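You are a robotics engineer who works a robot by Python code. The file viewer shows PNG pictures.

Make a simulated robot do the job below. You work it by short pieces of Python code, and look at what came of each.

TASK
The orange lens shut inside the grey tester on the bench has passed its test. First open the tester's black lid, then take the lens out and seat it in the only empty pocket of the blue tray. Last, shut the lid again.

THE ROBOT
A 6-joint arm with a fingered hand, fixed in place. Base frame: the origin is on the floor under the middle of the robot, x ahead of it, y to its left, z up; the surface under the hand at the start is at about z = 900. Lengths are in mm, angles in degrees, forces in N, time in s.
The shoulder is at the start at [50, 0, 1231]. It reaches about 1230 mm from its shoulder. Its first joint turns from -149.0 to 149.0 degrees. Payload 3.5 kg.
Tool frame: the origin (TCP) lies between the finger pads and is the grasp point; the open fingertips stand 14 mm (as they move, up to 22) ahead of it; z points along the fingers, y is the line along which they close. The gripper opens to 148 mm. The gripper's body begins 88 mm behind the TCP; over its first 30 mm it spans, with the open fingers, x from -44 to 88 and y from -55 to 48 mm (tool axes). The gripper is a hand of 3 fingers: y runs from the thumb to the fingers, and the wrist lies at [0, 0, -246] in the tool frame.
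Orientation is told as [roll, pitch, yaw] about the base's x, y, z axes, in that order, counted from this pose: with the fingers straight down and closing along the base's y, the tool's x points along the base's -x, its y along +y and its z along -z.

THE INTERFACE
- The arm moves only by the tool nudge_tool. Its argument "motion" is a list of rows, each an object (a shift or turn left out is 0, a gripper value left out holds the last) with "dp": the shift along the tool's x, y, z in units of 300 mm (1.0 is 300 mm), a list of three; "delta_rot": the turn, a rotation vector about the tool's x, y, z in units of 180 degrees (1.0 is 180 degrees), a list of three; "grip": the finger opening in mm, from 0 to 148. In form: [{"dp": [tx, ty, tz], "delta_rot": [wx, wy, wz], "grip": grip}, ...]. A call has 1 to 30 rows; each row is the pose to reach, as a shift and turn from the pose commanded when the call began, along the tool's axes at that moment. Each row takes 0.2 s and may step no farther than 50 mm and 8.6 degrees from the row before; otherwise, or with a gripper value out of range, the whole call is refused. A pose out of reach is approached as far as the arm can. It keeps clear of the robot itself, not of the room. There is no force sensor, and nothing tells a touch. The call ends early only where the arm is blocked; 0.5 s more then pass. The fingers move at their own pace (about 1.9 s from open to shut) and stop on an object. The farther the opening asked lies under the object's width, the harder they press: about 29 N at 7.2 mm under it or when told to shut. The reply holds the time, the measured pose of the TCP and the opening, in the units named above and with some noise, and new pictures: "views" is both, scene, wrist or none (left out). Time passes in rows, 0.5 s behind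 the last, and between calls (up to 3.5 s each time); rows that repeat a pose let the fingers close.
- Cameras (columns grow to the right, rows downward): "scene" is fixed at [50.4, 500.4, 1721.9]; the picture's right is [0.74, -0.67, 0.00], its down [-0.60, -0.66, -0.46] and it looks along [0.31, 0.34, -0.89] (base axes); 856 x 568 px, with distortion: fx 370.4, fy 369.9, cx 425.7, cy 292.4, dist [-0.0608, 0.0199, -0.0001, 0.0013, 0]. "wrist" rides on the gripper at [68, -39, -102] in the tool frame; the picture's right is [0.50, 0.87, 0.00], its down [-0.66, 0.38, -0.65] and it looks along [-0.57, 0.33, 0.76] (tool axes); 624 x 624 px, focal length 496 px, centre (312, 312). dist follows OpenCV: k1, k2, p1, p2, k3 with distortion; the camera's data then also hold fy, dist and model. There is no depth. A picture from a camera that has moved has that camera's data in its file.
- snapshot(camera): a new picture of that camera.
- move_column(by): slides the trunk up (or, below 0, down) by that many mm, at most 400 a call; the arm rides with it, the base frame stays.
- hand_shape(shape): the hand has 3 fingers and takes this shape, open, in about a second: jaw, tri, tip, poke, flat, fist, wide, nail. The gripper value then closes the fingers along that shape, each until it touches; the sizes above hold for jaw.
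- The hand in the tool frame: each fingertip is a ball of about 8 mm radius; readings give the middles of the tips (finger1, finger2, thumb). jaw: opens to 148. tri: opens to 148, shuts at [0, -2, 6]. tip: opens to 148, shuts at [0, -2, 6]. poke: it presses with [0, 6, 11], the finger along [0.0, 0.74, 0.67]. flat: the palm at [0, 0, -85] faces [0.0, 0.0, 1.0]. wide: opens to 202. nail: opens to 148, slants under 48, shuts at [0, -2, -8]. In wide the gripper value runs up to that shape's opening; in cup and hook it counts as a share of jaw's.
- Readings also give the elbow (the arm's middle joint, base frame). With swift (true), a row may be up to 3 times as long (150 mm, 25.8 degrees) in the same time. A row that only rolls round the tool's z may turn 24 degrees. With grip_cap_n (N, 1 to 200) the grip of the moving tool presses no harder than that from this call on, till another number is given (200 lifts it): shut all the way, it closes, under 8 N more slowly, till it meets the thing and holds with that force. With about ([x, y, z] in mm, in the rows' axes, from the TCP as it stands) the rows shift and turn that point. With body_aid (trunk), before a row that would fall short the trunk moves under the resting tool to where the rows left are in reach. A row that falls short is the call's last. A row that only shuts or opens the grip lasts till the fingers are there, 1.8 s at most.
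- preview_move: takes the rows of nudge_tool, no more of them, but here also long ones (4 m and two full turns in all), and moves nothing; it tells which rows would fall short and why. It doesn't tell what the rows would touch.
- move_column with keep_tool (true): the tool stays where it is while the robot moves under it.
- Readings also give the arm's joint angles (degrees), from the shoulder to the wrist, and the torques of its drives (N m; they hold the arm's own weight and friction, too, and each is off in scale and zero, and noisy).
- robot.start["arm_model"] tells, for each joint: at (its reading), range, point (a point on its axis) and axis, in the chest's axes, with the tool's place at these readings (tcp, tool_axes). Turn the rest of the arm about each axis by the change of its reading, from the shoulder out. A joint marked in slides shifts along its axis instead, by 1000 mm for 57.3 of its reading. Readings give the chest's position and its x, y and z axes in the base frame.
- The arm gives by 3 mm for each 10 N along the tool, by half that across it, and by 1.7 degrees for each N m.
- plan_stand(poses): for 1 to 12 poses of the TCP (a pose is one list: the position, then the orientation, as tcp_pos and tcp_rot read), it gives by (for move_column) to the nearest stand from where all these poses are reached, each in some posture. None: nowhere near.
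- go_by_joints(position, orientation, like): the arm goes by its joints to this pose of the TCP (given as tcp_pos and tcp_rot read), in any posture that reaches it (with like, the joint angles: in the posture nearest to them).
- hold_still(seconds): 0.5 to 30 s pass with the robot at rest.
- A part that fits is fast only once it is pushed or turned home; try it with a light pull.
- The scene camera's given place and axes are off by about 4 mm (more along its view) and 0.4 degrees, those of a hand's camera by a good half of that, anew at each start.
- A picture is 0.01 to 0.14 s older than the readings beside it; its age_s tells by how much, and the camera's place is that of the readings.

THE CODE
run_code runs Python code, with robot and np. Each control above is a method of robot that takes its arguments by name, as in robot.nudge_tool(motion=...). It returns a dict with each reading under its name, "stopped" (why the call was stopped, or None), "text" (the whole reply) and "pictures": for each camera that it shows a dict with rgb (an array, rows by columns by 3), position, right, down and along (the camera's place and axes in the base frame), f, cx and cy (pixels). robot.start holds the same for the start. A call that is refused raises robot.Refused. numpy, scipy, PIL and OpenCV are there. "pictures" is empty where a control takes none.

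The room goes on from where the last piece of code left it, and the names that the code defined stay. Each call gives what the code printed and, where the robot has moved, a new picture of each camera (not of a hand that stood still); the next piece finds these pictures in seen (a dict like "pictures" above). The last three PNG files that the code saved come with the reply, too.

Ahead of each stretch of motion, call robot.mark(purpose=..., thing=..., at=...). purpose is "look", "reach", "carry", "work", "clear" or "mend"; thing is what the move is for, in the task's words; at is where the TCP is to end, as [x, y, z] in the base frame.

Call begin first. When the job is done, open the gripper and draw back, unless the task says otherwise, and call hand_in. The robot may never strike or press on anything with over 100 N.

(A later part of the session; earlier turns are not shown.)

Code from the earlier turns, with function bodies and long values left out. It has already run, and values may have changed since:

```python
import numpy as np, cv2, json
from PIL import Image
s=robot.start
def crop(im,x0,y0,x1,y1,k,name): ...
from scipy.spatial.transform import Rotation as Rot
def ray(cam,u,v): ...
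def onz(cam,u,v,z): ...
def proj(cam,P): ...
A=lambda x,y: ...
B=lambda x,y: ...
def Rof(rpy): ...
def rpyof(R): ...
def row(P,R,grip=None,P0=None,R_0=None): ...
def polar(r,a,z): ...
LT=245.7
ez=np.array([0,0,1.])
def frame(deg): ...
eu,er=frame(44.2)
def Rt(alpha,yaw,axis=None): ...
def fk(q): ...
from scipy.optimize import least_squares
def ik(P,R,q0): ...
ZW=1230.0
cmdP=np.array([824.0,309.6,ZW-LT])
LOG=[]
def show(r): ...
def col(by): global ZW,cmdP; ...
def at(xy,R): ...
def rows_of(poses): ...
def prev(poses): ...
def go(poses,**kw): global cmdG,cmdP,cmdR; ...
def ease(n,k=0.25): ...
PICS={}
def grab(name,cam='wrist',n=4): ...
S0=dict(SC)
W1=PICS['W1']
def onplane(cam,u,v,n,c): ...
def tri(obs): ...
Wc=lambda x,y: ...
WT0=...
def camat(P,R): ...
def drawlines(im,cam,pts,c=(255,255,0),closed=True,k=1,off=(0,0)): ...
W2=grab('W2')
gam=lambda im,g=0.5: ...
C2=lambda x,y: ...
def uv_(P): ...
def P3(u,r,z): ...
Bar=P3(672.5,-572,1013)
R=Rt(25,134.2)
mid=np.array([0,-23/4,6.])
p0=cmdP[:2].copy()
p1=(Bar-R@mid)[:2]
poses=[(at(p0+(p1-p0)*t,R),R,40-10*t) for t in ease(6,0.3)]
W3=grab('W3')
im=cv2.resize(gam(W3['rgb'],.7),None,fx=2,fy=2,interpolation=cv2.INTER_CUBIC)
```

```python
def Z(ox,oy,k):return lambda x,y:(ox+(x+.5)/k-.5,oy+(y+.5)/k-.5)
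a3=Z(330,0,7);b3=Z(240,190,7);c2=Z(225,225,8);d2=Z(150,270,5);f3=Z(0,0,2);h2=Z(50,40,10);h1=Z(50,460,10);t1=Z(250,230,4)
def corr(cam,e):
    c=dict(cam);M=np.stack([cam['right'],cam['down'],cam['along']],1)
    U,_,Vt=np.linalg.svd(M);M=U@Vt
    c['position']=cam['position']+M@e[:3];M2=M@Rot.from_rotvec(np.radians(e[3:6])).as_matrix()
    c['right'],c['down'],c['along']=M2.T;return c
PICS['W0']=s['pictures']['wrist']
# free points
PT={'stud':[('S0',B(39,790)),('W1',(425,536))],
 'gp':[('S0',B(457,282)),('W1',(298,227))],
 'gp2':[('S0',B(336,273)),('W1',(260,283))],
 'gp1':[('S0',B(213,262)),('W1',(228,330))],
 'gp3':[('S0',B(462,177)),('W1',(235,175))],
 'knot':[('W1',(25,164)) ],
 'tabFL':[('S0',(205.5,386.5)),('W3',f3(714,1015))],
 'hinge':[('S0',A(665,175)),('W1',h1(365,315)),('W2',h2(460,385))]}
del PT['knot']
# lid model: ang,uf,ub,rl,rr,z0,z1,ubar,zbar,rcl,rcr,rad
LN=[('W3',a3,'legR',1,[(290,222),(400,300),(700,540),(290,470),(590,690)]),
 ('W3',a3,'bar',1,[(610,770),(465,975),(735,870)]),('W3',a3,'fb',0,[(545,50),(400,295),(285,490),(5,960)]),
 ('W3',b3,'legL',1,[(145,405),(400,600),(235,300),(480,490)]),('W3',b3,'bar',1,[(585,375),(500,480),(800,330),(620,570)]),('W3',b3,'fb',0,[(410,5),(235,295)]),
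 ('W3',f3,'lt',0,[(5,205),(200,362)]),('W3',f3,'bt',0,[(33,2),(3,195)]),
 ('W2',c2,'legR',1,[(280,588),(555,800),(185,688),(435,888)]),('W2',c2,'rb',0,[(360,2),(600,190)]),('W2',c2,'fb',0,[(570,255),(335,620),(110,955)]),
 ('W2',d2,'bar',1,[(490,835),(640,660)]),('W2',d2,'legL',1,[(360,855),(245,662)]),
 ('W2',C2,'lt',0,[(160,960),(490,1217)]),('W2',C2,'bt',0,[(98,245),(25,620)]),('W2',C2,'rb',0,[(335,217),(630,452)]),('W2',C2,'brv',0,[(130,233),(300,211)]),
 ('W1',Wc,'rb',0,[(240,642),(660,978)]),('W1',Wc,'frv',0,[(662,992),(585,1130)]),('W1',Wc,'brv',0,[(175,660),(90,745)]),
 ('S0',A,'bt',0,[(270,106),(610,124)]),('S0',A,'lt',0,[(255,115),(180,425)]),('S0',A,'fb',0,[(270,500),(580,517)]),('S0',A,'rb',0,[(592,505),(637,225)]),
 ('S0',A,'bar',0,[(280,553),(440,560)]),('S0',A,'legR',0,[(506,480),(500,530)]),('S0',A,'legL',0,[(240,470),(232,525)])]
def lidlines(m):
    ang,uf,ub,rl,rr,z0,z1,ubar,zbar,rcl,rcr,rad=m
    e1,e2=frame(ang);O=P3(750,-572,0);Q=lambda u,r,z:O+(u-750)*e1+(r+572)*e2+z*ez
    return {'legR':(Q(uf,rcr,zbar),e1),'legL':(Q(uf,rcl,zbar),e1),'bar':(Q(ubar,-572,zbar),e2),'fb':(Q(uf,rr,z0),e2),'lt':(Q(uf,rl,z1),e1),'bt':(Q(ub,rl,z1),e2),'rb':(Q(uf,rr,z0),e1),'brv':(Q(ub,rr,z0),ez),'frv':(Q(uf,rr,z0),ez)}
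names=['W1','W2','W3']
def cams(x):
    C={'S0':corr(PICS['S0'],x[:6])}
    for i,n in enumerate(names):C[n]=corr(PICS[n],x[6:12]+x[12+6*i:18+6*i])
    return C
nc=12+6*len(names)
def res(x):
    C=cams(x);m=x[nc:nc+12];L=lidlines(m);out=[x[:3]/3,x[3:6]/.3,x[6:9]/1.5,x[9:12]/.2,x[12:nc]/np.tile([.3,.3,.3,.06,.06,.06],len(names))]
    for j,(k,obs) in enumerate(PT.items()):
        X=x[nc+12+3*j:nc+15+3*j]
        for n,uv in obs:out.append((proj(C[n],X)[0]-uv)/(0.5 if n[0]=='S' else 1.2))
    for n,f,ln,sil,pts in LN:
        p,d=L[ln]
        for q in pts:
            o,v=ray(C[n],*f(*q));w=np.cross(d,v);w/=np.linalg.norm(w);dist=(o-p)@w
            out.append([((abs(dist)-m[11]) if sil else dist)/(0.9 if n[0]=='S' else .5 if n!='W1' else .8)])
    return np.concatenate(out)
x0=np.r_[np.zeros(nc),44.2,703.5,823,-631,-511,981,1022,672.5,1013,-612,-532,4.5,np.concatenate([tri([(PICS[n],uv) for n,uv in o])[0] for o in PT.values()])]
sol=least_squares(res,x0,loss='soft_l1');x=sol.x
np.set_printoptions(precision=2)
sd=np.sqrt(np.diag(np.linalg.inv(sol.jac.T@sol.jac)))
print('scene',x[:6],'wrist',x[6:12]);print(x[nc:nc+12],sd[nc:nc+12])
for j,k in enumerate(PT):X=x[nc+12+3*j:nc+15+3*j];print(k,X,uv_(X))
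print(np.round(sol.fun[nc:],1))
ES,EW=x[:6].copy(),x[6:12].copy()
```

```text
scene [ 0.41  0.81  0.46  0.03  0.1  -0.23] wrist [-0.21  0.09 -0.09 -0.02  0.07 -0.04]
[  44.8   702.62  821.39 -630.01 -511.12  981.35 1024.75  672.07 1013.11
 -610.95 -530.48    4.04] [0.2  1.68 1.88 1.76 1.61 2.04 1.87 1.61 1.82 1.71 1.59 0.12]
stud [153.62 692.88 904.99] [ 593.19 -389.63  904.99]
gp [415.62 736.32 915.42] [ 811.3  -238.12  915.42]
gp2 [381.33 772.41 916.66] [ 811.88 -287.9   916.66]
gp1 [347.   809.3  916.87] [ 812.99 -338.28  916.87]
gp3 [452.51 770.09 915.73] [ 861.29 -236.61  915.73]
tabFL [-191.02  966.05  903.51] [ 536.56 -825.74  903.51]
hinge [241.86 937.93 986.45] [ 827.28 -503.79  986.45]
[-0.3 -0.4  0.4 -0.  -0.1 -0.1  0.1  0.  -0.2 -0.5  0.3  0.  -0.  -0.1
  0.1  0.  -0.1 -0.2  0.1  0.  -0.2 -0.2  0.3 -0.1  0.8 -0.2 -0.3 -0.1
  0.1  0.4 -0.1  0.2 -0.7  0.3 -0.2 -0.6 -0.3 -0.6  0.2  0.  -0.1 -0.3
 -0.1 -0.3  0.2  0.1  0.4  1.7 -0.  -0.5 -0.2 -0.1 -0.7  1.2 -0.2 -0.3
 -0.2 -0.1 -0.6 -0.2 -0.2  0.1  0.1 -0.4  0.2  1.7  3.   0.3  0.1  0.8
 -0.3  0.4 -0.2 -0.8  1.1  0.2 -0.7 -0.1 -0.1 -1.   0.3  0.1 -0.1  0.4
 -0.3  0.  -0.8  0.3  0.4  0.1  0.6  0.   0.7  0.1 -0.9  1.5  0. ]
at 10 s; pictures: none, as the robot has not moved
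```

```python
np.set_printoptions(precision=1)
O=P3(750,-572,0);eu,er=frame(44.8);YAW=134.8
def Q(u,r,z):return O+(u-750)*eu+(r+572)*er+z*ez
def Qi(P):return np.array([(P-O)@eu+750,(P-O)@er-572,P[2]])
Bar=Q(672.1,-570.7,1013.1);H=Q(826.6,-570.7,986.4)
robot.mark(purpose='reach',thing="the tester's black lid",at=[float(cmdP[0]),float(cmdP[1]),1006.])
r=col(-71.5)
W4=grab('W4');grab('S4','scene')
def meas(r=None):
    r=r or LOG[-1];return np.array(r['tcp_pos']),Rof(r['tcp_rot'])
Pm,Rm=meas();print('bar in tool',Rm.T@(Bar-Pm))
im=cv2.resize(gam(W4['rgb'],.7),None,fx=2,fy=2,interpolation=cv2.INTER_CUBIC)
drawlines(im,corr(W4,EW),[Q(702.6,-611,1013.1),Q(672.1,-611,1013.1),Q(672.1,-530.5,1013.1),Q(702.6,-530.5,1013.1)],(255,0,0),False,2)
Image.fromarray(im).save('a.png')
```

```text
t 11.5 stop None tcp [78.1, 874.4, 1006.8] [-25.0, 0.1, 134.2] g 30.5 chest 1229.0
  cmd [  77.8  873.5 1005.8] [-25.    0.  134.2] q [-93.3, 0.0, 9.4, 11.4, -19.4, -74.0, -128.2] tq [-0.16, 0.01, 0.12, 0.32, -0.41, 0.22, -0.01] tips [[19.9, 11.9, 6.0], [-19.3, 11.4, 5.7], [-0.3, -23.5, 6.6]]
bar in tool [ 2.5 -8.6 -2.9]
at 12 s; pictures: scene, wrist, a.png
```

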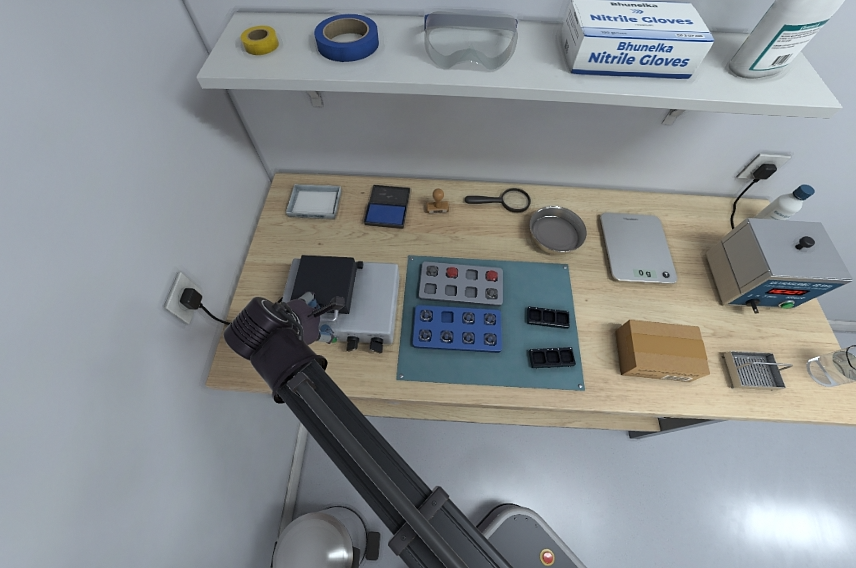

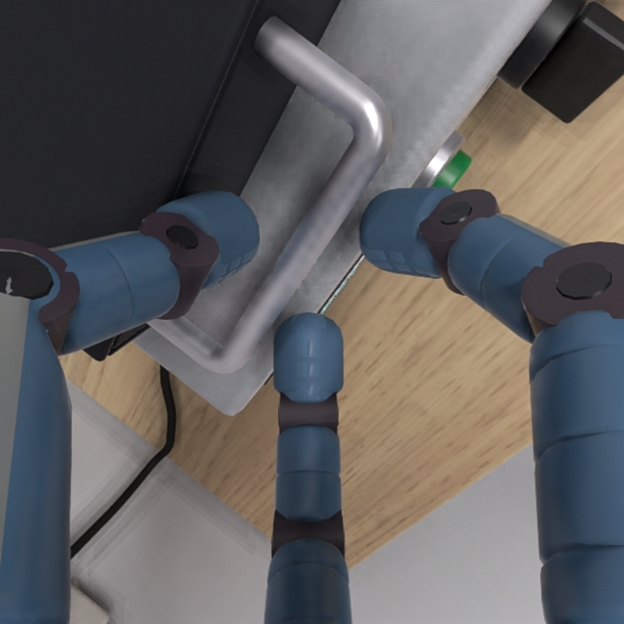

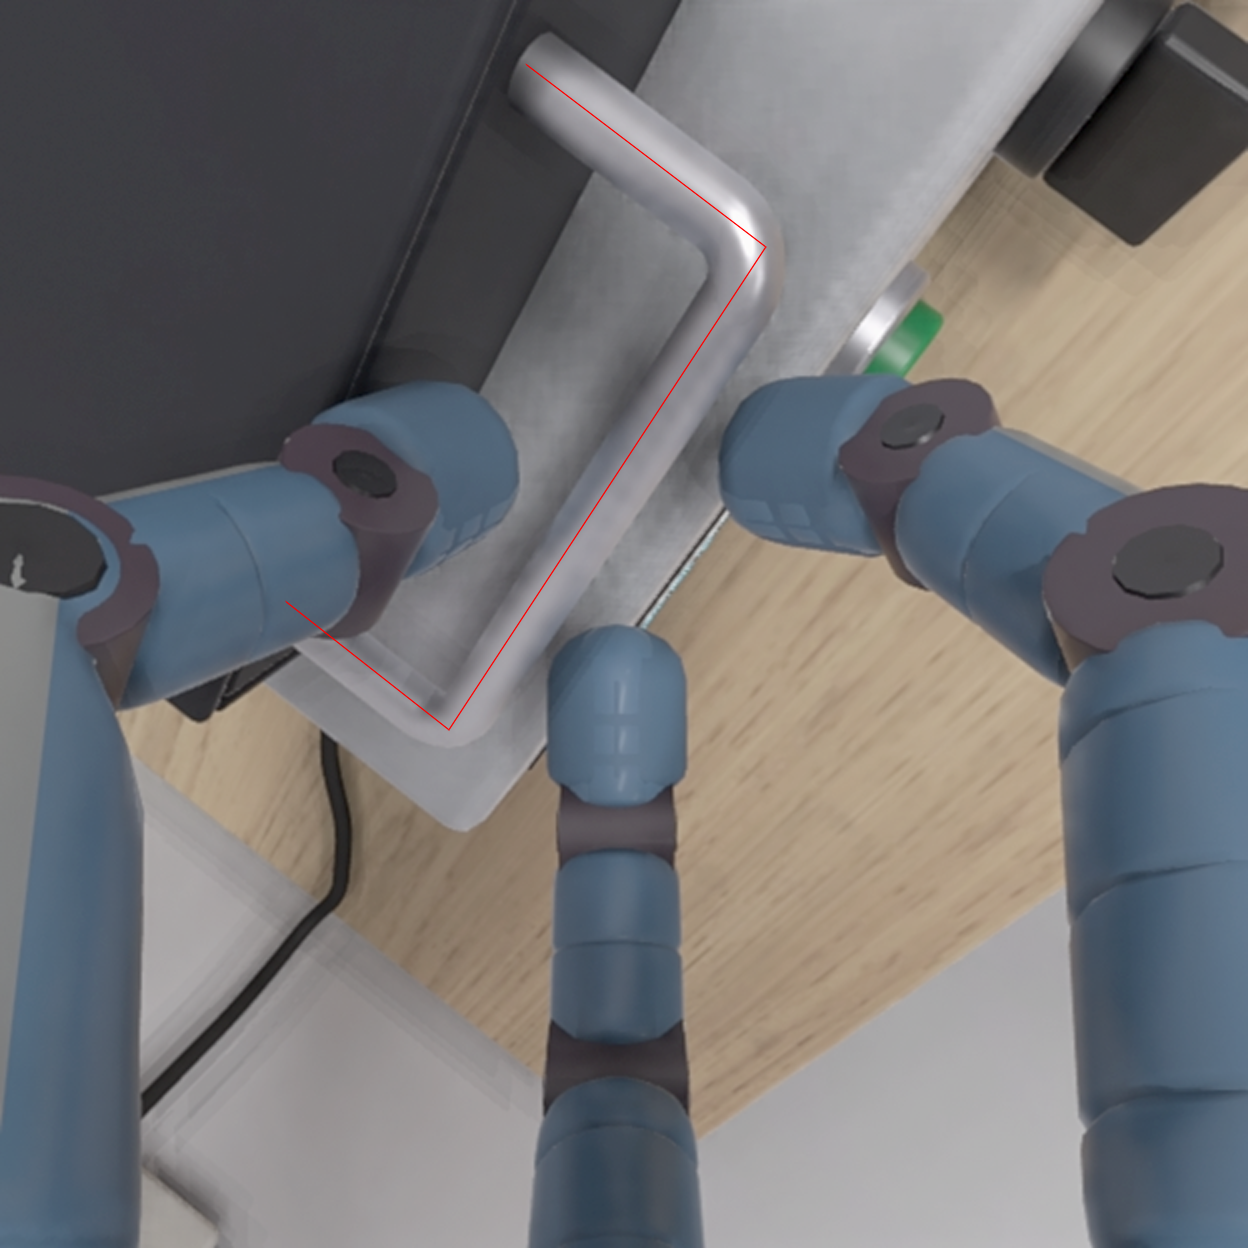

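```python
from scipy.optimize import brentq
ZOFF=0.7
def barpos(th):return H+Rot.from_rotvec(-er*np.radians(th)).apply(Bar-H)
def barpose(b,bt,g=None):
    bt=np.array(bt,float)
    al=brentq(lambda a:b[2]-(Rt(a,YAW)@(bt+[0,0,LT]))[2]-ZW-ZOFF,0,110)
    R=Rt(al,YAW);return (at((b-R@bt)[:2],R),R,g),al
robot.mark(purpose='reach',thing="the tester's black lid",at=[float(v) for v in barpose(Bar,[0,-4,-3.5])[0][0]])
poses=[barpose(Bar,[0,y,-3.5],g)[0] for y,g in[(-7,24),(-5.3,18),(-4,13),(-4,6)]]
print([barpose(barpos(t),[0,-4,-3.5])[1] for t in range(0,121,10)])
prev(poses);r=go(poses,grip_cap_n=10)
W5=grab('W5');Pm,Rm=meas();print('bar in tool',Rm.T@(Bar-Pm))
```

```text
[25.913450849554327, 37.51450799463781, 46.16189651458109, 53.040345129243526, 58.528194526416634, 62.76511489831521, 65.79634505512489, 67.62833612558828, 68.25581381226442, 67.6754756870805, 65.89040214666751, 62.90598087430095, 58.71661445877206]
4 rows, max step 3.4 0.6 every row is in reach
t 13.8 stop None tcp [83.6, 876.2, 1008.0] [-26.0, 0.1, 134.7] g 8.7 chest 1230.2
  cmd [  83.1  875.7 1007.5] [-25.9   0.  134.8] q [-93.1, 0.0, 9.4, 11.3, -20.0, -73.1, -128.6] tq [-2.13, 0.01, -1.8, -2.53, -0.14, 0.04, 0.03] tips [[5.7, 3.4, 2.6], [-6.3, 4.7, 3.6], [0.1, -9.4, 4.4]]
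bar in tool [ 0.  -3.4 -4. ]
at 14 s; pictures: scene, wrist
```

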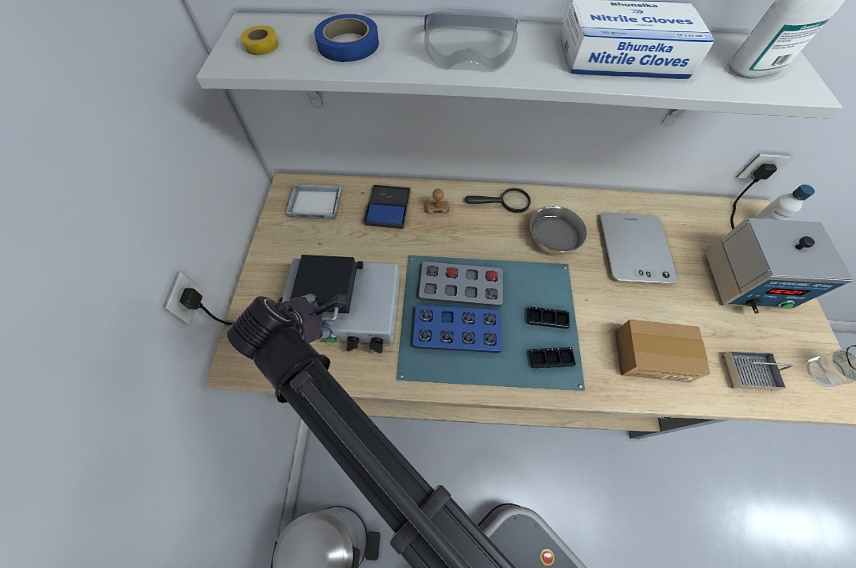

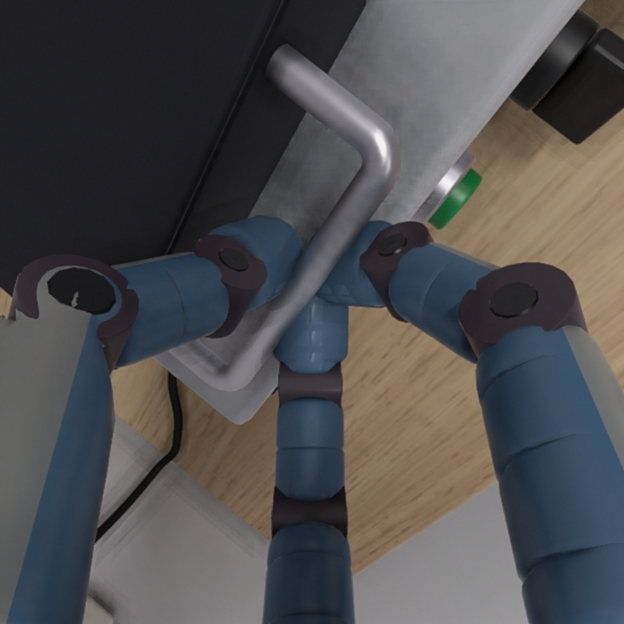

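```python
def rotl(P,th,H_=None):
    H_=H if H_ is None else H_
    return H_+Rot.from_rotvec(-er*np.radians(th)).apply(np.array(P)-H_)
HND=[Q(702.6,-611,1013.1),Q(672.1,-611,1013.1),Q(672.1,-530.5,1013.1),Q(702.6,-530.5,1013.1)]
LT_=[Q(702.6,-630,1024.7),Q(821.4,-630,1024.7),Q(821.4,-511.1,1024.7),Q(702.6,-511.1,1024.7)]
LB_=[p-[0,0,43.4] for p in LT_]
def overlay(p,th,name,e=None,k=2,box=None,g=.6):
    cam=corr(p,(ES if 'dist' in p else EW) if e is None else e)
    box=box or (0,0,p['rgb'].shape[1],p['rgb'].shape[0])
    im=cv2.resize(gam(p['rgb'][box[1]:box[3],box[0]:box[2]],g),None,fx=k,fy=k,interpolation=cv2.INTER_CUBIC)
    def dl(pts,c,closed):
        pts=list(pts)+([pts[0]] if closed else [])
        for a,b in zip(pts[:-1],pts[1:]):
            seg=np.array([a+(b-a)*t for t in np.linspace(0,1,20)]);seg=seg[(seg-cam['position'])@cam['along']>15]
            if len(seg)>1:drawlines(im,cam,seg,c,False,k,box[:2])
    dl(rotl(HND,th),(255,0,0),False);dl(rotl(LT_,th),(255,255,0),True);dl(rotl(LB_,th),(0,255,0),True)
    Image.fromarray(im).save(name)
overlay(W5,0,'a.png')
BT=[0,-3.5,-5.5]
ths=[0,0.8,2,3.5,5.5,8,10.5,13,16,19,22,25,28,31,34,37,40,42.5,44,45]
poses=[barpose(barpos(t),BT)[0] for t in ths];prev(poses)
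```

```text
20 rows, max step 8.4 2.8 every row is in reach
at 14 s; pictures: scene, wrist, a.png
```

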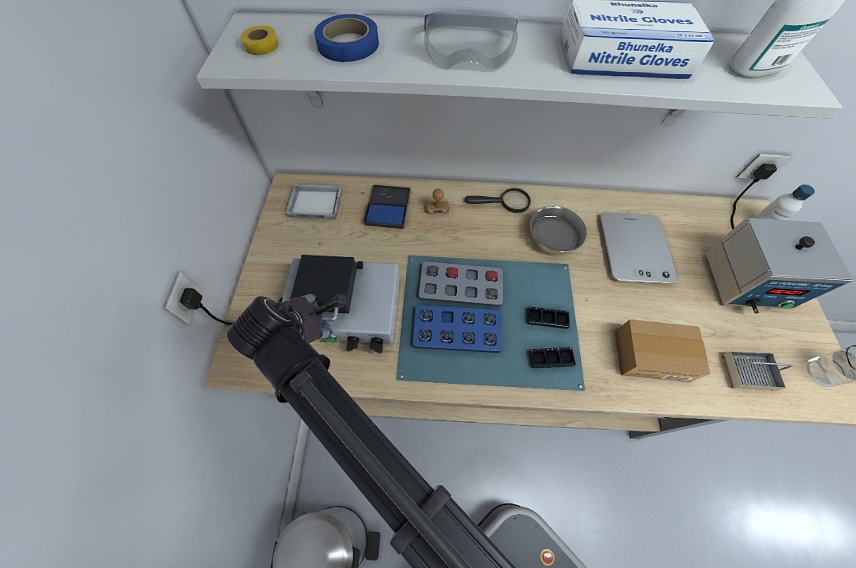

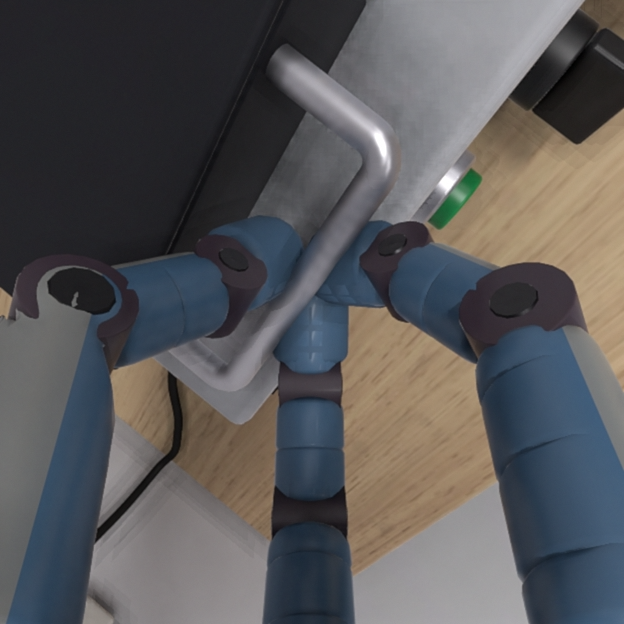

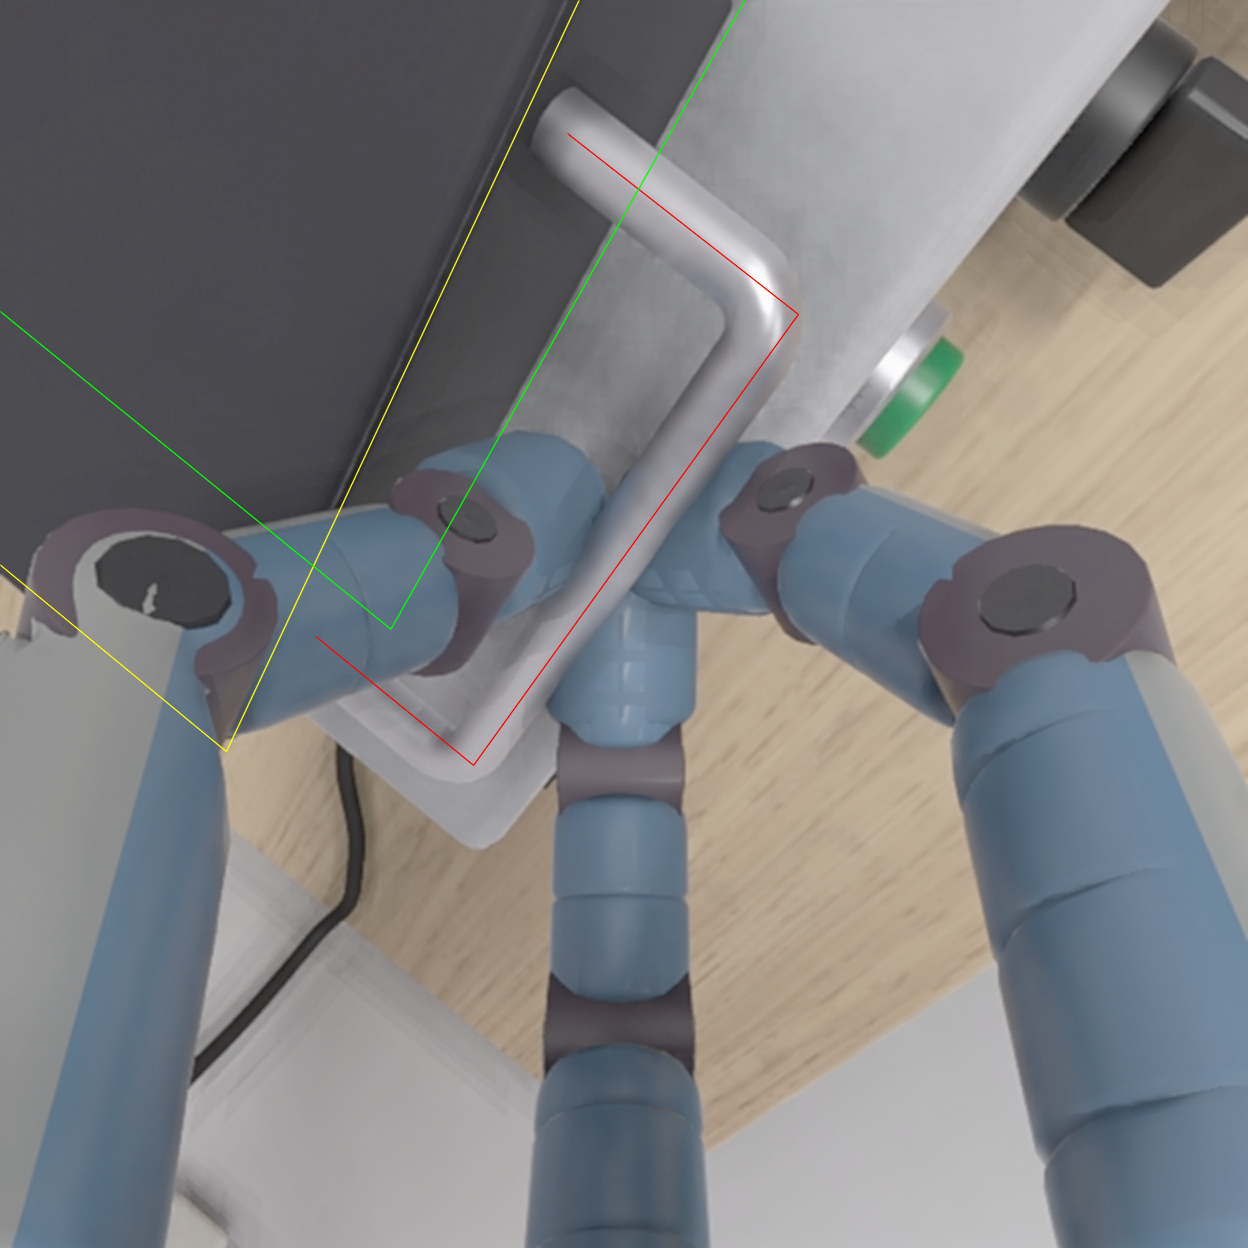

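```python
BT=[0,-3.5,-6]
ths=[1.3,2.3,3.7,5.5,8,10.5,13,16,19,22,25,28,31,34,37,40,42.5,44,45]
poses=[barpose(barpos(t),BT)[0] for t in ths]
robot.mark(purpose='work',thing="the tester's black lid",at=[float(v) for v in barpose(barpos(100),BT)[0][0]])
r=go(poses)
W6=grab('W6');S6=grab('S6','scene');Pm,Rm=meas();print('bar in tool',Rm.T@(barpos(45)-Pm))
overlay(W6,45,'a.png');overlay(S6,45,'b.png',k=6,box=(240,210,420,370))
```

```text
t 18.8 stop None tcp [132.5, 926.0, 1109.0] [-60.5, 0.2, 134.6] g 4.2 chest 1229.4
  cmd [ 132.5  924.8 1107.8] [-60.6   0.  134.8] q [-95.2, 0.0, 8.7, 10.6, -53.7, -56.5, -112.2] tq [1.41, 0.02, -0.64, -1.21, -1.72, 0.27, 0.03] tips [[7.1, 5.2, 6.8], [-8.3, 5.4, 6.0], [0.0, -10.5, 6.5]]
bar in tool [ 0.9 -2.7 -6.5]
at 19 s; pictures: scene, wrist, a.png, b.png
```

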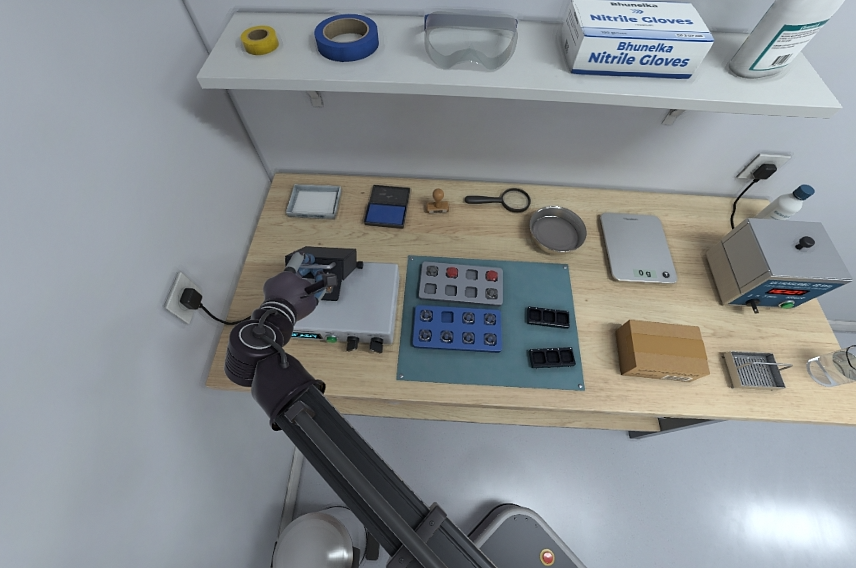

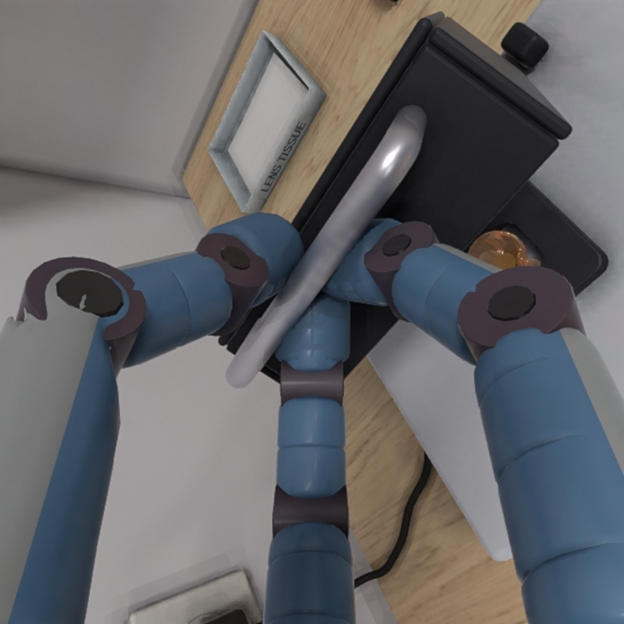

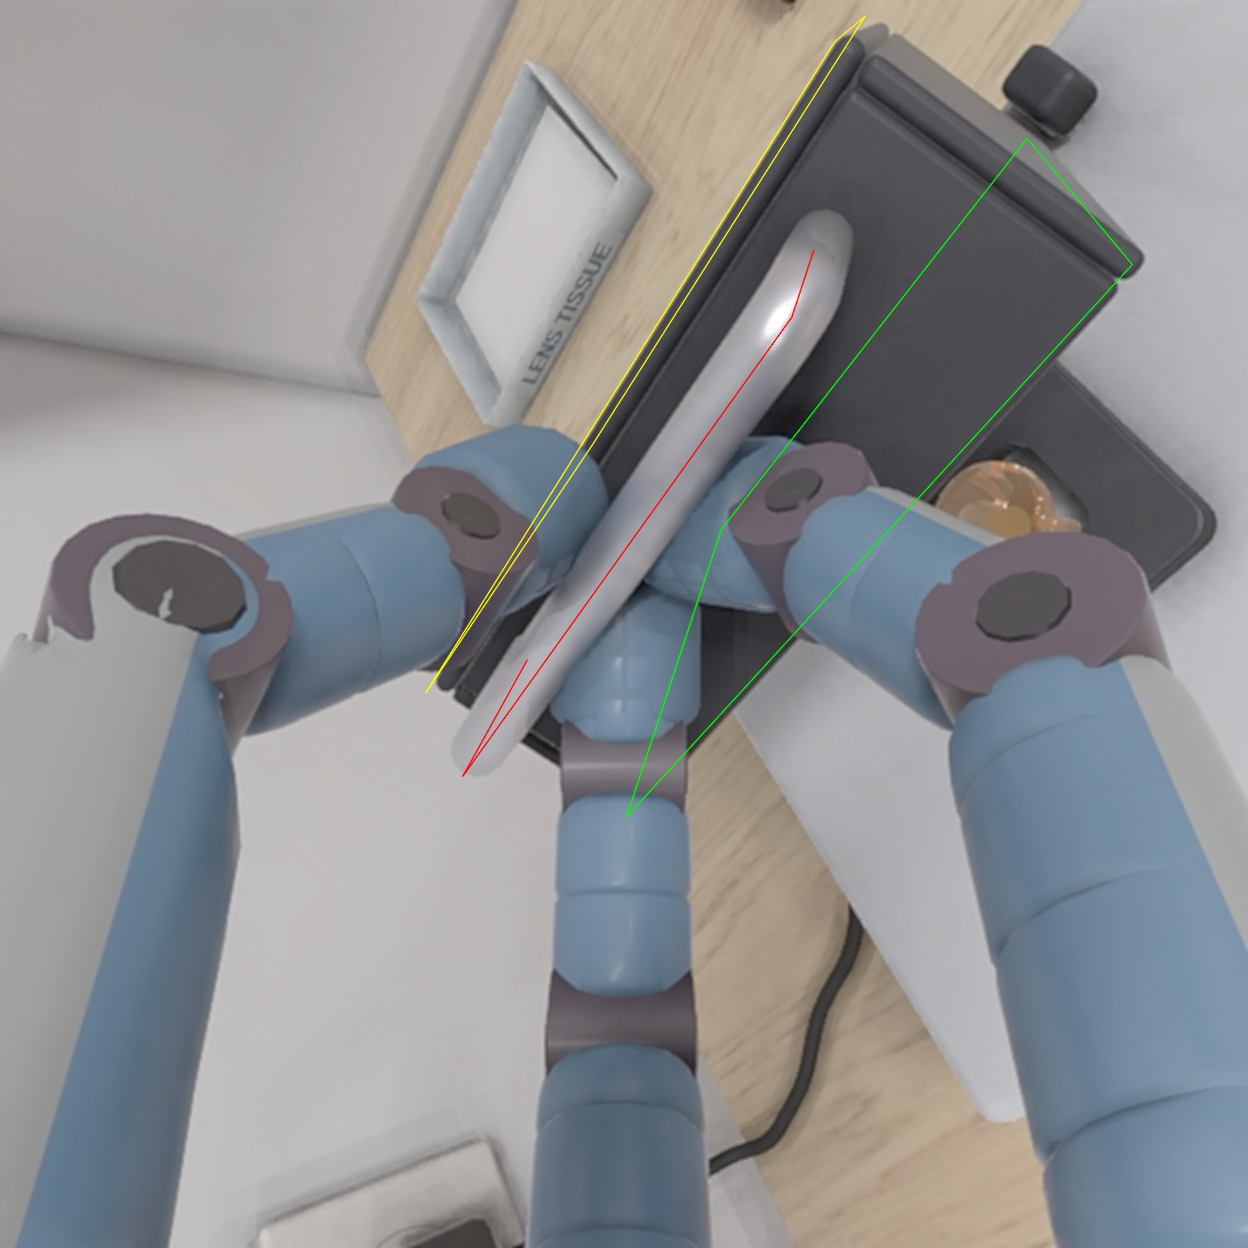

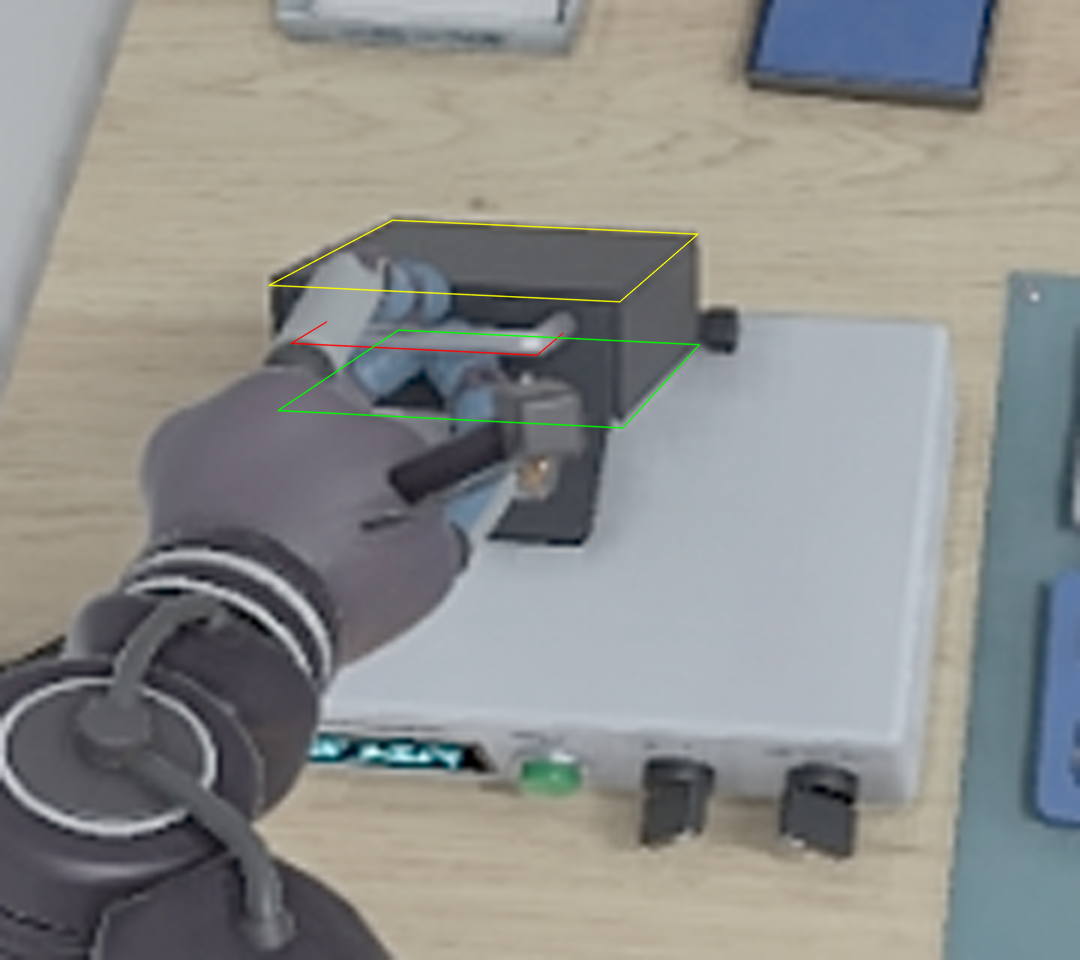

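```python
crop(gam(W6['rgb']),380,0,600,200,5,'a.png')
crop(gam(W6['rgb']),200,260,400,420,6,'b.png')
crop(gam(W6['rgb'],.7),440,160,624,330,6,'c.png')
```

```text
at 19 s; pictures: a.png, b.png, c.png
```

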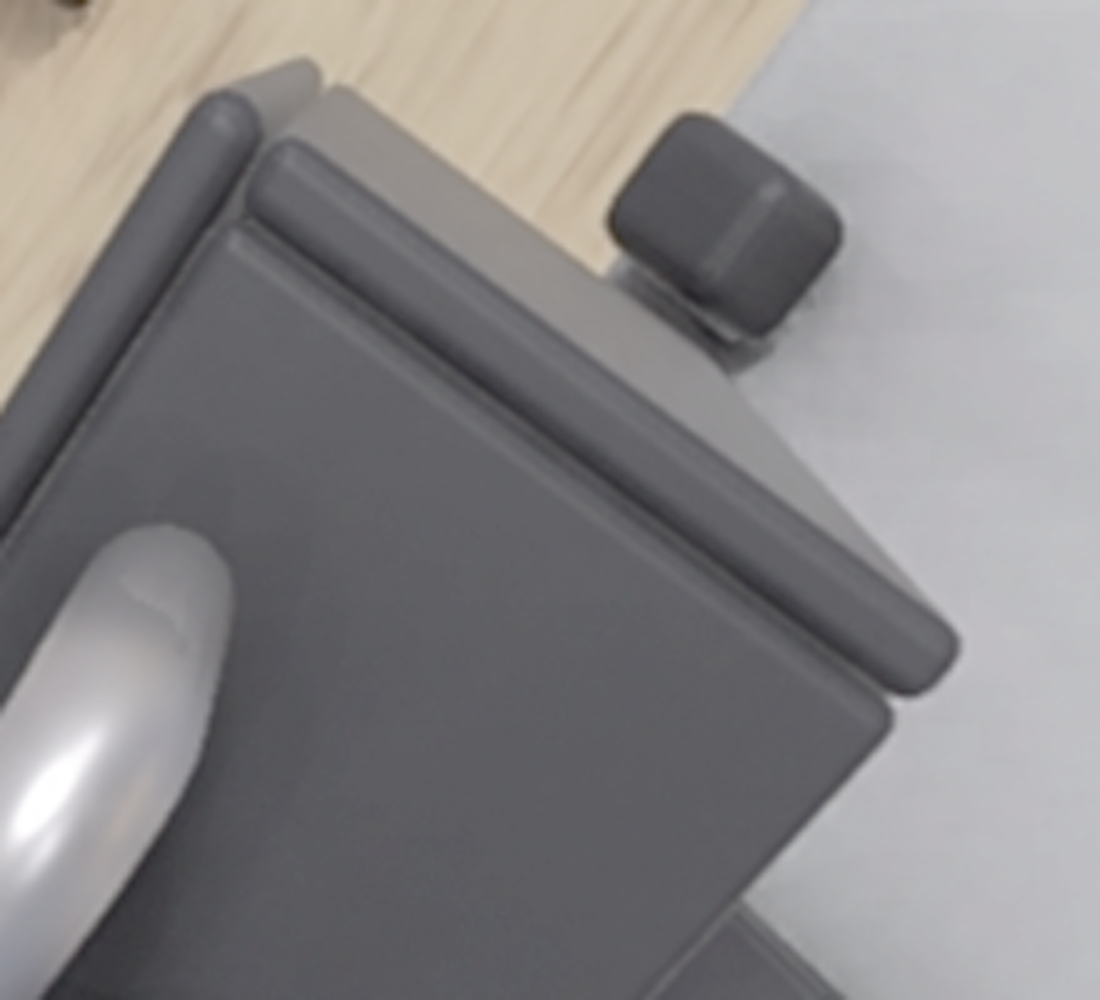

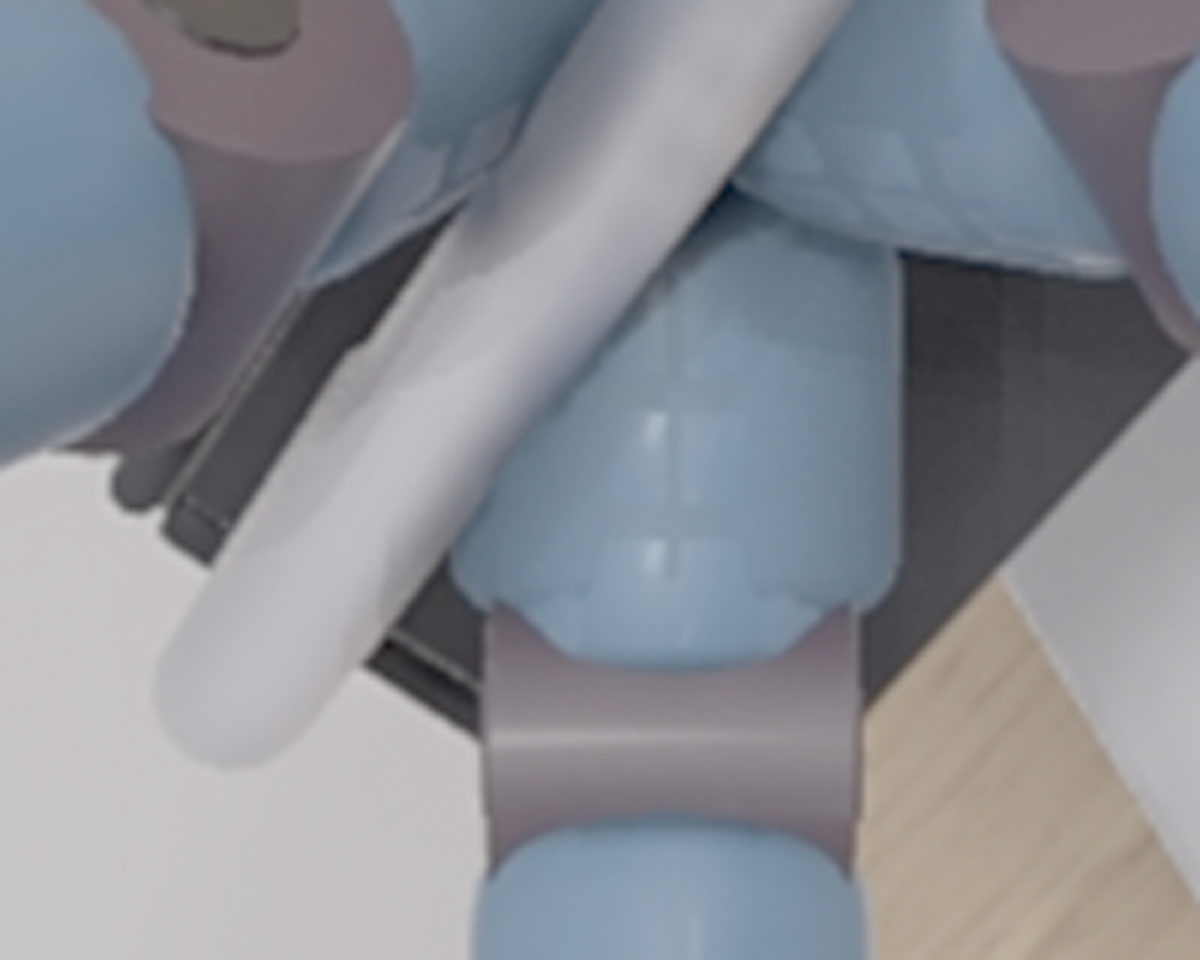

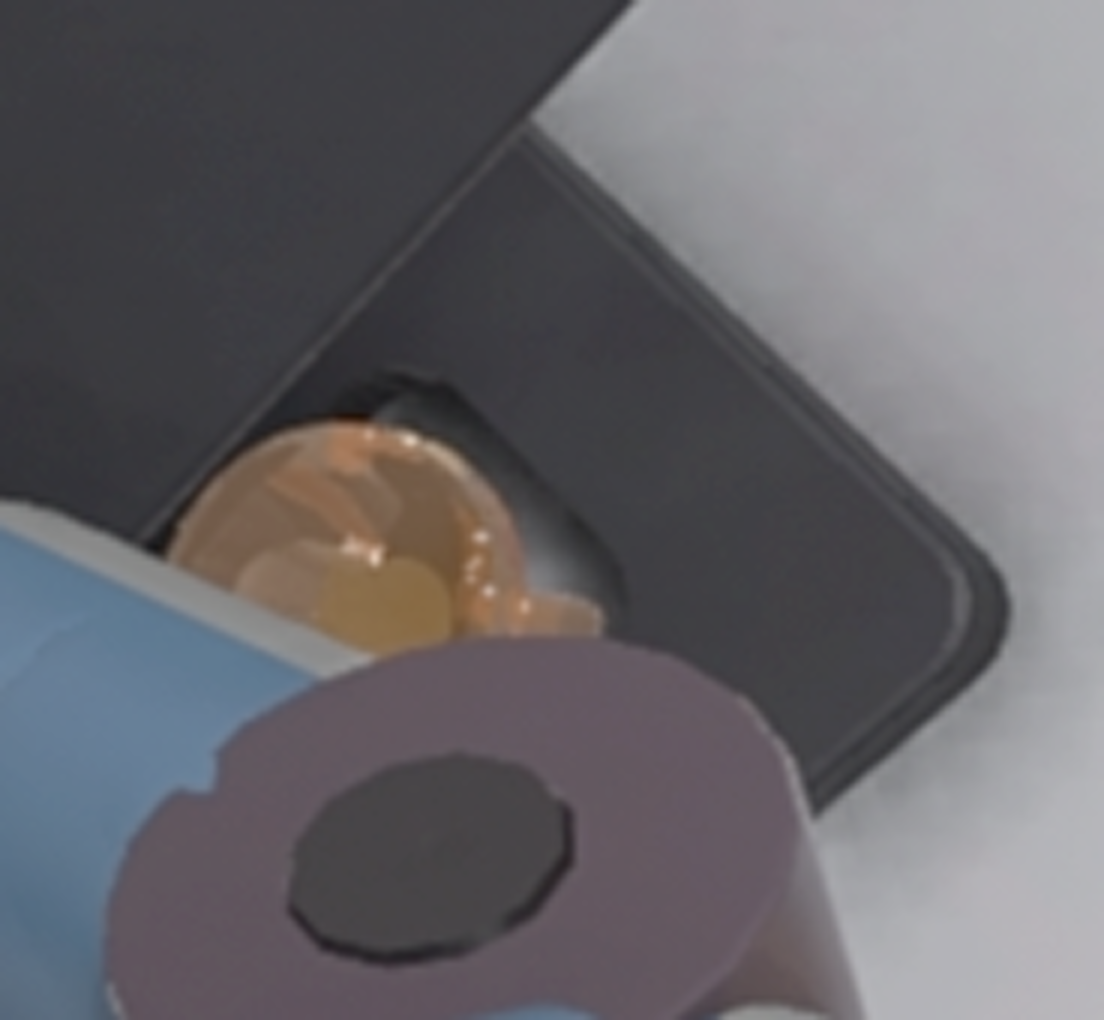

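```python
a6=Z(380,0,5);b6=Z(200,260,6);c6=Z(440,160,6);s6=Z(240,210,6)
PT['hinge'].append(('W6',a6(726,225)))
PT['tabBL']=[('S0',(274.5,174.5)),('W6',f3(362,362))]
PT.pop('tabBL')
LN2=[('W4',f3,'legR',1,[(555,34),(735,175),(512,103),(690,243)]),('W4',f3,'bar',1,[(700,292),(545,533),(765,318),(600,568)]),('W4',f3,'legL',1,[(305,650),(410,733)]),('W4',f3,'fb',0,[(678,3),(485,385)]),
 ('W6',a6,'bar',1,[(3,705),(45,995),(170,815)]),('W6',b6,'bar',1,[(600,3),(215,570),(845,3),(365,660)]),
 ('W6',a6,'fb',2,[(885,740),(750,895)]),('W6',b6,'fb',2,[(1190,360),(870,705)]),('W6',a6,'ft',2,[(195,115),(3,408)]),
 ('W6',a6,'rb',2,[(735,378),(930,600)]),('W6',a6,'brv',2,[(360,95),(600,275)]),('W6',b6,'flv',2,[(170,540),(475,735)]),
 ('S6',s6,'bar',0,[(420,338),(510,342)]),('S6',s6,'bt',2,[(400,219),(690,234)]),('S6',s6,'rb',2,[(625,420),(695,348)])]
LNall=[(n,f,ln,(2 if sil==0 and ln not in('bar','legR','legL') else sil),pts) for n,f,ln,sil,pts in LN+LN2]
Ofit=O.copy()
def lidlines(m,th=0,hg=(0,0)):
    ang,uf,ub,rl,rr,z0,z1,ubar,zbar,rcl,rcr,rad=m
    e1,e2=frame(ang);Qq=lambda u,r,z:O+(u-750)*e1+(r+572)*e2+z*ez
    c=1.5;uf+=c;ub-=c;rl+=c;rr-=c;z0+=c;z1-=c
    L={'legR':(Qq(uf,rcr,zbar),e1),'legL':(Qq(uf,rcl,zbar),e1),'bar':(Qq(ubar,-572,zbar),e2),'fb':(Qq(uf,rr,z0),e2),'ft':(Qq(uf,rr,z1),e2),'lt':(Qq(uf,rl,z1),e1),'bt':(Qq(ub,rl,z1),e2),'rb':(Qq(uf,rr,z0),e1),'brv':(Qq(ub,rr,z0),ez),'frv':(Qq(uf,rr,z0),ez),'flv':(Qq(uf,rl,z0),ez)}
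    Rr=Rot.from_rotvec(-e2*np.radians(th)).as_matrix();Hh=Qq(hg[0],-572,hg[1])
    L['c']=(Qq((uf+ub)/2,(rl+rr)/2,(z0+z1)/2),ez)
    return {k:(Hh+Rr@(p-Hh),Rr@d) for k,(p,d) in L.items()}
names=['W1','W2','W3','W4','W6'];nc=12+6*len(names)
def res(x):
    C=cams(x);C['S6']=C['S0'];m=x[nc:nc+12];th,hu,hz=x[-3:];L0=lidlines(m);L6=lidlines(m,th,(hu,hz))
    out=[x[:3]/3,x[3:6]/.3,x[6:9]/1.5,x[9:12]/.2,x[12:nc]/np.tile([.3,.3,.3,.06,.06,.06],len(names))]
    for j,(k,obs) in enumerate(PT.items()):
        X=x[nc+12+3*j:nc+15+3*j]
        for n,uv in obs:out.append((proj(C[n],X)[0]-uv)/(0.5 if n[0]=='S' else 1.2))
    for n,f,ln,sil,pts in LNall:
        L=L6 if n[1]=='6' else L0;p,d=L[ln]
        for q in pts:
            o,v=ray(C[n],*f(*q));w=np.cross(d,v);w/=np.linalg.norm(w)
            if sil==2:
                if (p-L['c'][0])@w<0:w=-w
            dist=(o-p)@w
            out.append([(dist if sil==0 else abs(dist)-m[11] if sil==1 else dist-1.5)/(0.9 if n[0]=='S' else .5 if n!='W1' else .8)])
    return np.concatenate(out)
x0=np.r_[np.zeros(nc),44.8,702.6,821.4,-630,-511,981,1024.7,672.1,1013.1,-611,-530.5,4,np.concatenate([tri([(PICS[n],uv) for n,uv in o])[0] for o in PT.values()]),45,826.6,986.4]
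sol=least_squares(res,x0,loss='soft_l1');x=sol.x
np.set_printoptions(precision=2)
sd=np.sqrt(np.diag(np.linalg.inv(sol.jac.T@sol.jac)))
print('scene',x[:6],'wrist',x[6:12],sd[6:12]);print(x[nc:nc+12],sd[nc:nc+12]);print('th,hinge',x[-3:],sd[-3:])
for j,k in enumerate(PT):X=x[nc+12+3*j:nc+15+3*j];print(k,X,Qi(X))
print(np.round(sol.fun[nc:],1))
b=lidlines(x[nc:nc+12],x[-3],x[-2:])['bar'][0];print('bar in tool',Rm.T@(b-Pm))
```

```text
scene [ 0.    1.04  2.89 -0.03  0.16 -0.27] wrist [ 0.02 -1.84  2.92 -0.03  0.16 -0.  ] [1.42 2.34 2.28 0.13 0.15 0.13]
[  44.78  702.96  822.2  -630.28 -510.69  976.96 1021.53  672.58 1009.75
 -610.71 -530.46    3.99] [0.17 1.95 2.09 2.81 2.72 1.66 1.62 1.9  1.68 2.76 2.71 0.09]
th,hinge [ 46.42 825.57 981.92] [0.42 3.02 2.76]
stud [154.08 692.94 901.53] [ 591.65 -391.    901.53]
gp [416.16 736.26 912.45] [ 808.14 -237.07  912.45]
gp2 [381.9  772.36 913.49] [ 809.27 -286.82  913.49]
gp1 [347.57 809.26 913.52] [ 810.91 -337.21  913.52]
gp3 [452.97 769.9  912.84] [ 857.96 -235.01  912.84]
tabFL [-190.98  966.27  899.62] [ 539.4  -828.09  899.62]
hinge [242.24 937.73 982.82] [ 826.69 -502.58  982.82]
[-0.4 -0.6  0.6 -0.  -0.1 -0.2  0.2  0.  -0.2 -0.5  0.3  0.  -0.1 -0.2
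  0.1  0.  -0.1 -0.3  0.2  0.  -0.3 -0.3  0.4 -0.1  0.9  0.  -0.2  0.2
  0.6  0.  -0.6 -0.1 -0.   0.3 -0.6  0.3 -0.1 -0.4 -0.1 -0.6 -0.3 -0.2
  0.   0.2  0.1 -0.1  0.2  0.   0.6  1.8  0.1 -0.5  0.2  0.1 -0.7  1.3
 -0.2 -0.4  0.1  0.3 -0.8 -0.3 -0.2 -0.5 -0.3  0.3 -0.3  1.7  3.   0.2
  0.4  0.7 -0.3  0.5 -0.2  0.5 -1.5 -0.1  0.8  0.  -0.2 -1.1  0.2 -0.3
 -0.   0.4 -0.2  0.  -0.8 -0.1 -0.3 -0.2 -0.7 -0.2  0.5 -0.1 -1.1  1.5
  0.  -0.4 -1.  -0.4  0.3 -0.6 -0.1 -1.2  0.3 -0.2 -0.1 -0.1  1.2  0.4
  0.4 -0.3  0.1  0.  -0.4  0.3 -0.   0.6  0.  -0.1 -0.4  0.2  1.   0.9
 -0.2 -0.   0.  -0.1  0.1  0.2  0.5 -0.2  0.2 -0.6]
bar in tool [-0.41 -2.41 -1.71]
at 19 s; pictures: none, as the robot has not moved
```

```python
PICS['W0']['read']=s
def tipedges(p,i,span=55):
    tip=np.array(p['read']['fingertips'][i]);c=proj(WT0,tip)[0]
    rad=np.array([tip[0],tip[1],0]);rad/=np.linalg.norm(rad)
    lean=np.radians(np.interp(np.hypot(*tip[:2]),[20,82],[32,-10]))
    dd=proj(WT0,tip+3*(ez*np.cos(lean)-rad*np.sin(lean)))[0]-c;a0=np.arctan2(dd[1],dd[0])
    dep=(tip-WT0['position'])@WT0['along'];rp=8.5*496/dep
    im=p['rgb'].astype(np.float32);f=(im[...,2]-im[...,0])/(im.sum(2)+30)
    out=[]
    for a in a0+np.radians(np.arange(-span,span+1,11)):
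        t=np.arange(rp*.6,rp*1.5,.25);xs=c[0]+t*np.cos(a);ys=c[1]+t*np.sin(a)
        ok=(xs>1)&(xs<622)&(ys>1)&(ys<622)
        if ok.sum()<20:continue
        v=cv2.remap(f,xs[ok].astype(np.float32)[None],ys[ok].astype(np.float32)[None],cv2.INTER_LINEAR)[0]
        g=np.convolve(v,np.r_[-np.ones(6),np.ones(6)],'valid');j=np.argmax(g)
        if g[j]>0.35 and 0<j<len(g)-1:out.append((xs[ok][j+5:j+7].mean(),ys[ok][j+5:j+7].mean()))
    return tip,out
TE=[];tiles=[]
for n in('W0','W2','W3','W4'):
    im=PICS[n]['rgb'].copy()
    for i in range(3):
        tip,e=tipedges(PICS[n],i,88 if n=='W0' else 55);TE.append((n,i,tip,e))
        for q in e:cv2.circle(im,(int(round(q[0])),int(round(q[1]))),1,(255,0,0),-1)
        cv2.circle(im,tuple(np.round(proj(WT0,tip)[0]).astype(int)),2,(255,255,0),-1)
    tiles.append(im)
Image.fromarray(np.vstack([np.hstack(tiles[:2]),np.hstack(tiles[2:])])).save('a.png')
def tipres(e,rho,v=False):
    c=corr(WT0,e);out=[]
    for n,i,tip,ed in TE:
        rr=[]
        for q in ed:
            o,d=ray(c,*q);rr.append(np.linalg.norm(np.cross(tip-o,d))-rho)
        if v:print(n,i,np.round(rr,1))
        out+=rr
    return np.array(out)
so=least_squares(lambda y:np.r_[tipres(y[:6],y[6])/.5,y[:3]/1.7,y[3:6]/.2],np.r_[np.zeros(6),8.5],loss='soft_l1');print(so.x);tipres(so.x[:6],so.x[6],True)
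for n in('W1','W2','W3','W4','W5','W6'):
    Pq,Rq=meas(PICS[n]['read']);print(n,Rq.T@(PICS[n]['position']-Pq))
```

```text
[ 0.85 -1.    5.53  0.28  0.17 -0.08  8.74]
W0 0 [ 0.1  0.1 -0.   0.1  0.1]
W0 1 [0.8 0.4 0.2 0.  0.2 0.1 0.2 0.2 0.1 0.  0.1 0.4]
W0 2 [0.1 0.2 0.3 0.3]
W2 0 [-0.1 -0.3 -0.2  0.1  0.3  0.7  1.1  1.5  1.8]
W2 1 [ 0.1 -0.6 -0.4 -0.1]
W2 2 [1.2 1.3]
W3 0 [-1.1 -0.9 -0.6 -0.4 -0.   0.6  0.9  1.2]
W3 1 [-0.4 -0.6 -0.8 -0.9 -0.9 -0.9 -0.8 -0.6 -0.6 -0.5 -0.1]
W3 2 [0.1 0.1]
W4 0 [-1.1 -0.7  0.1  0.5  1.3  1.7  2.1]
W4 1 [-1.2 -1.2 -1.1 -0.8 -0.7 -0.3]
W4 2 [ 0.4  0.2  0.1 -0.  -0. ]
W1 [  67.5   -39.23 -100.71]
W2 [  67.29  -40.1  -102.07]
W3 [  67.43  -40.6  -102.27]
W4 [  67.48  -39.26 -102.38]
W5 [  68.33  -40.19 -101.76]
W6 [  69.02  -38.04 -101.65]
at 19 s; pictures: a.png
```

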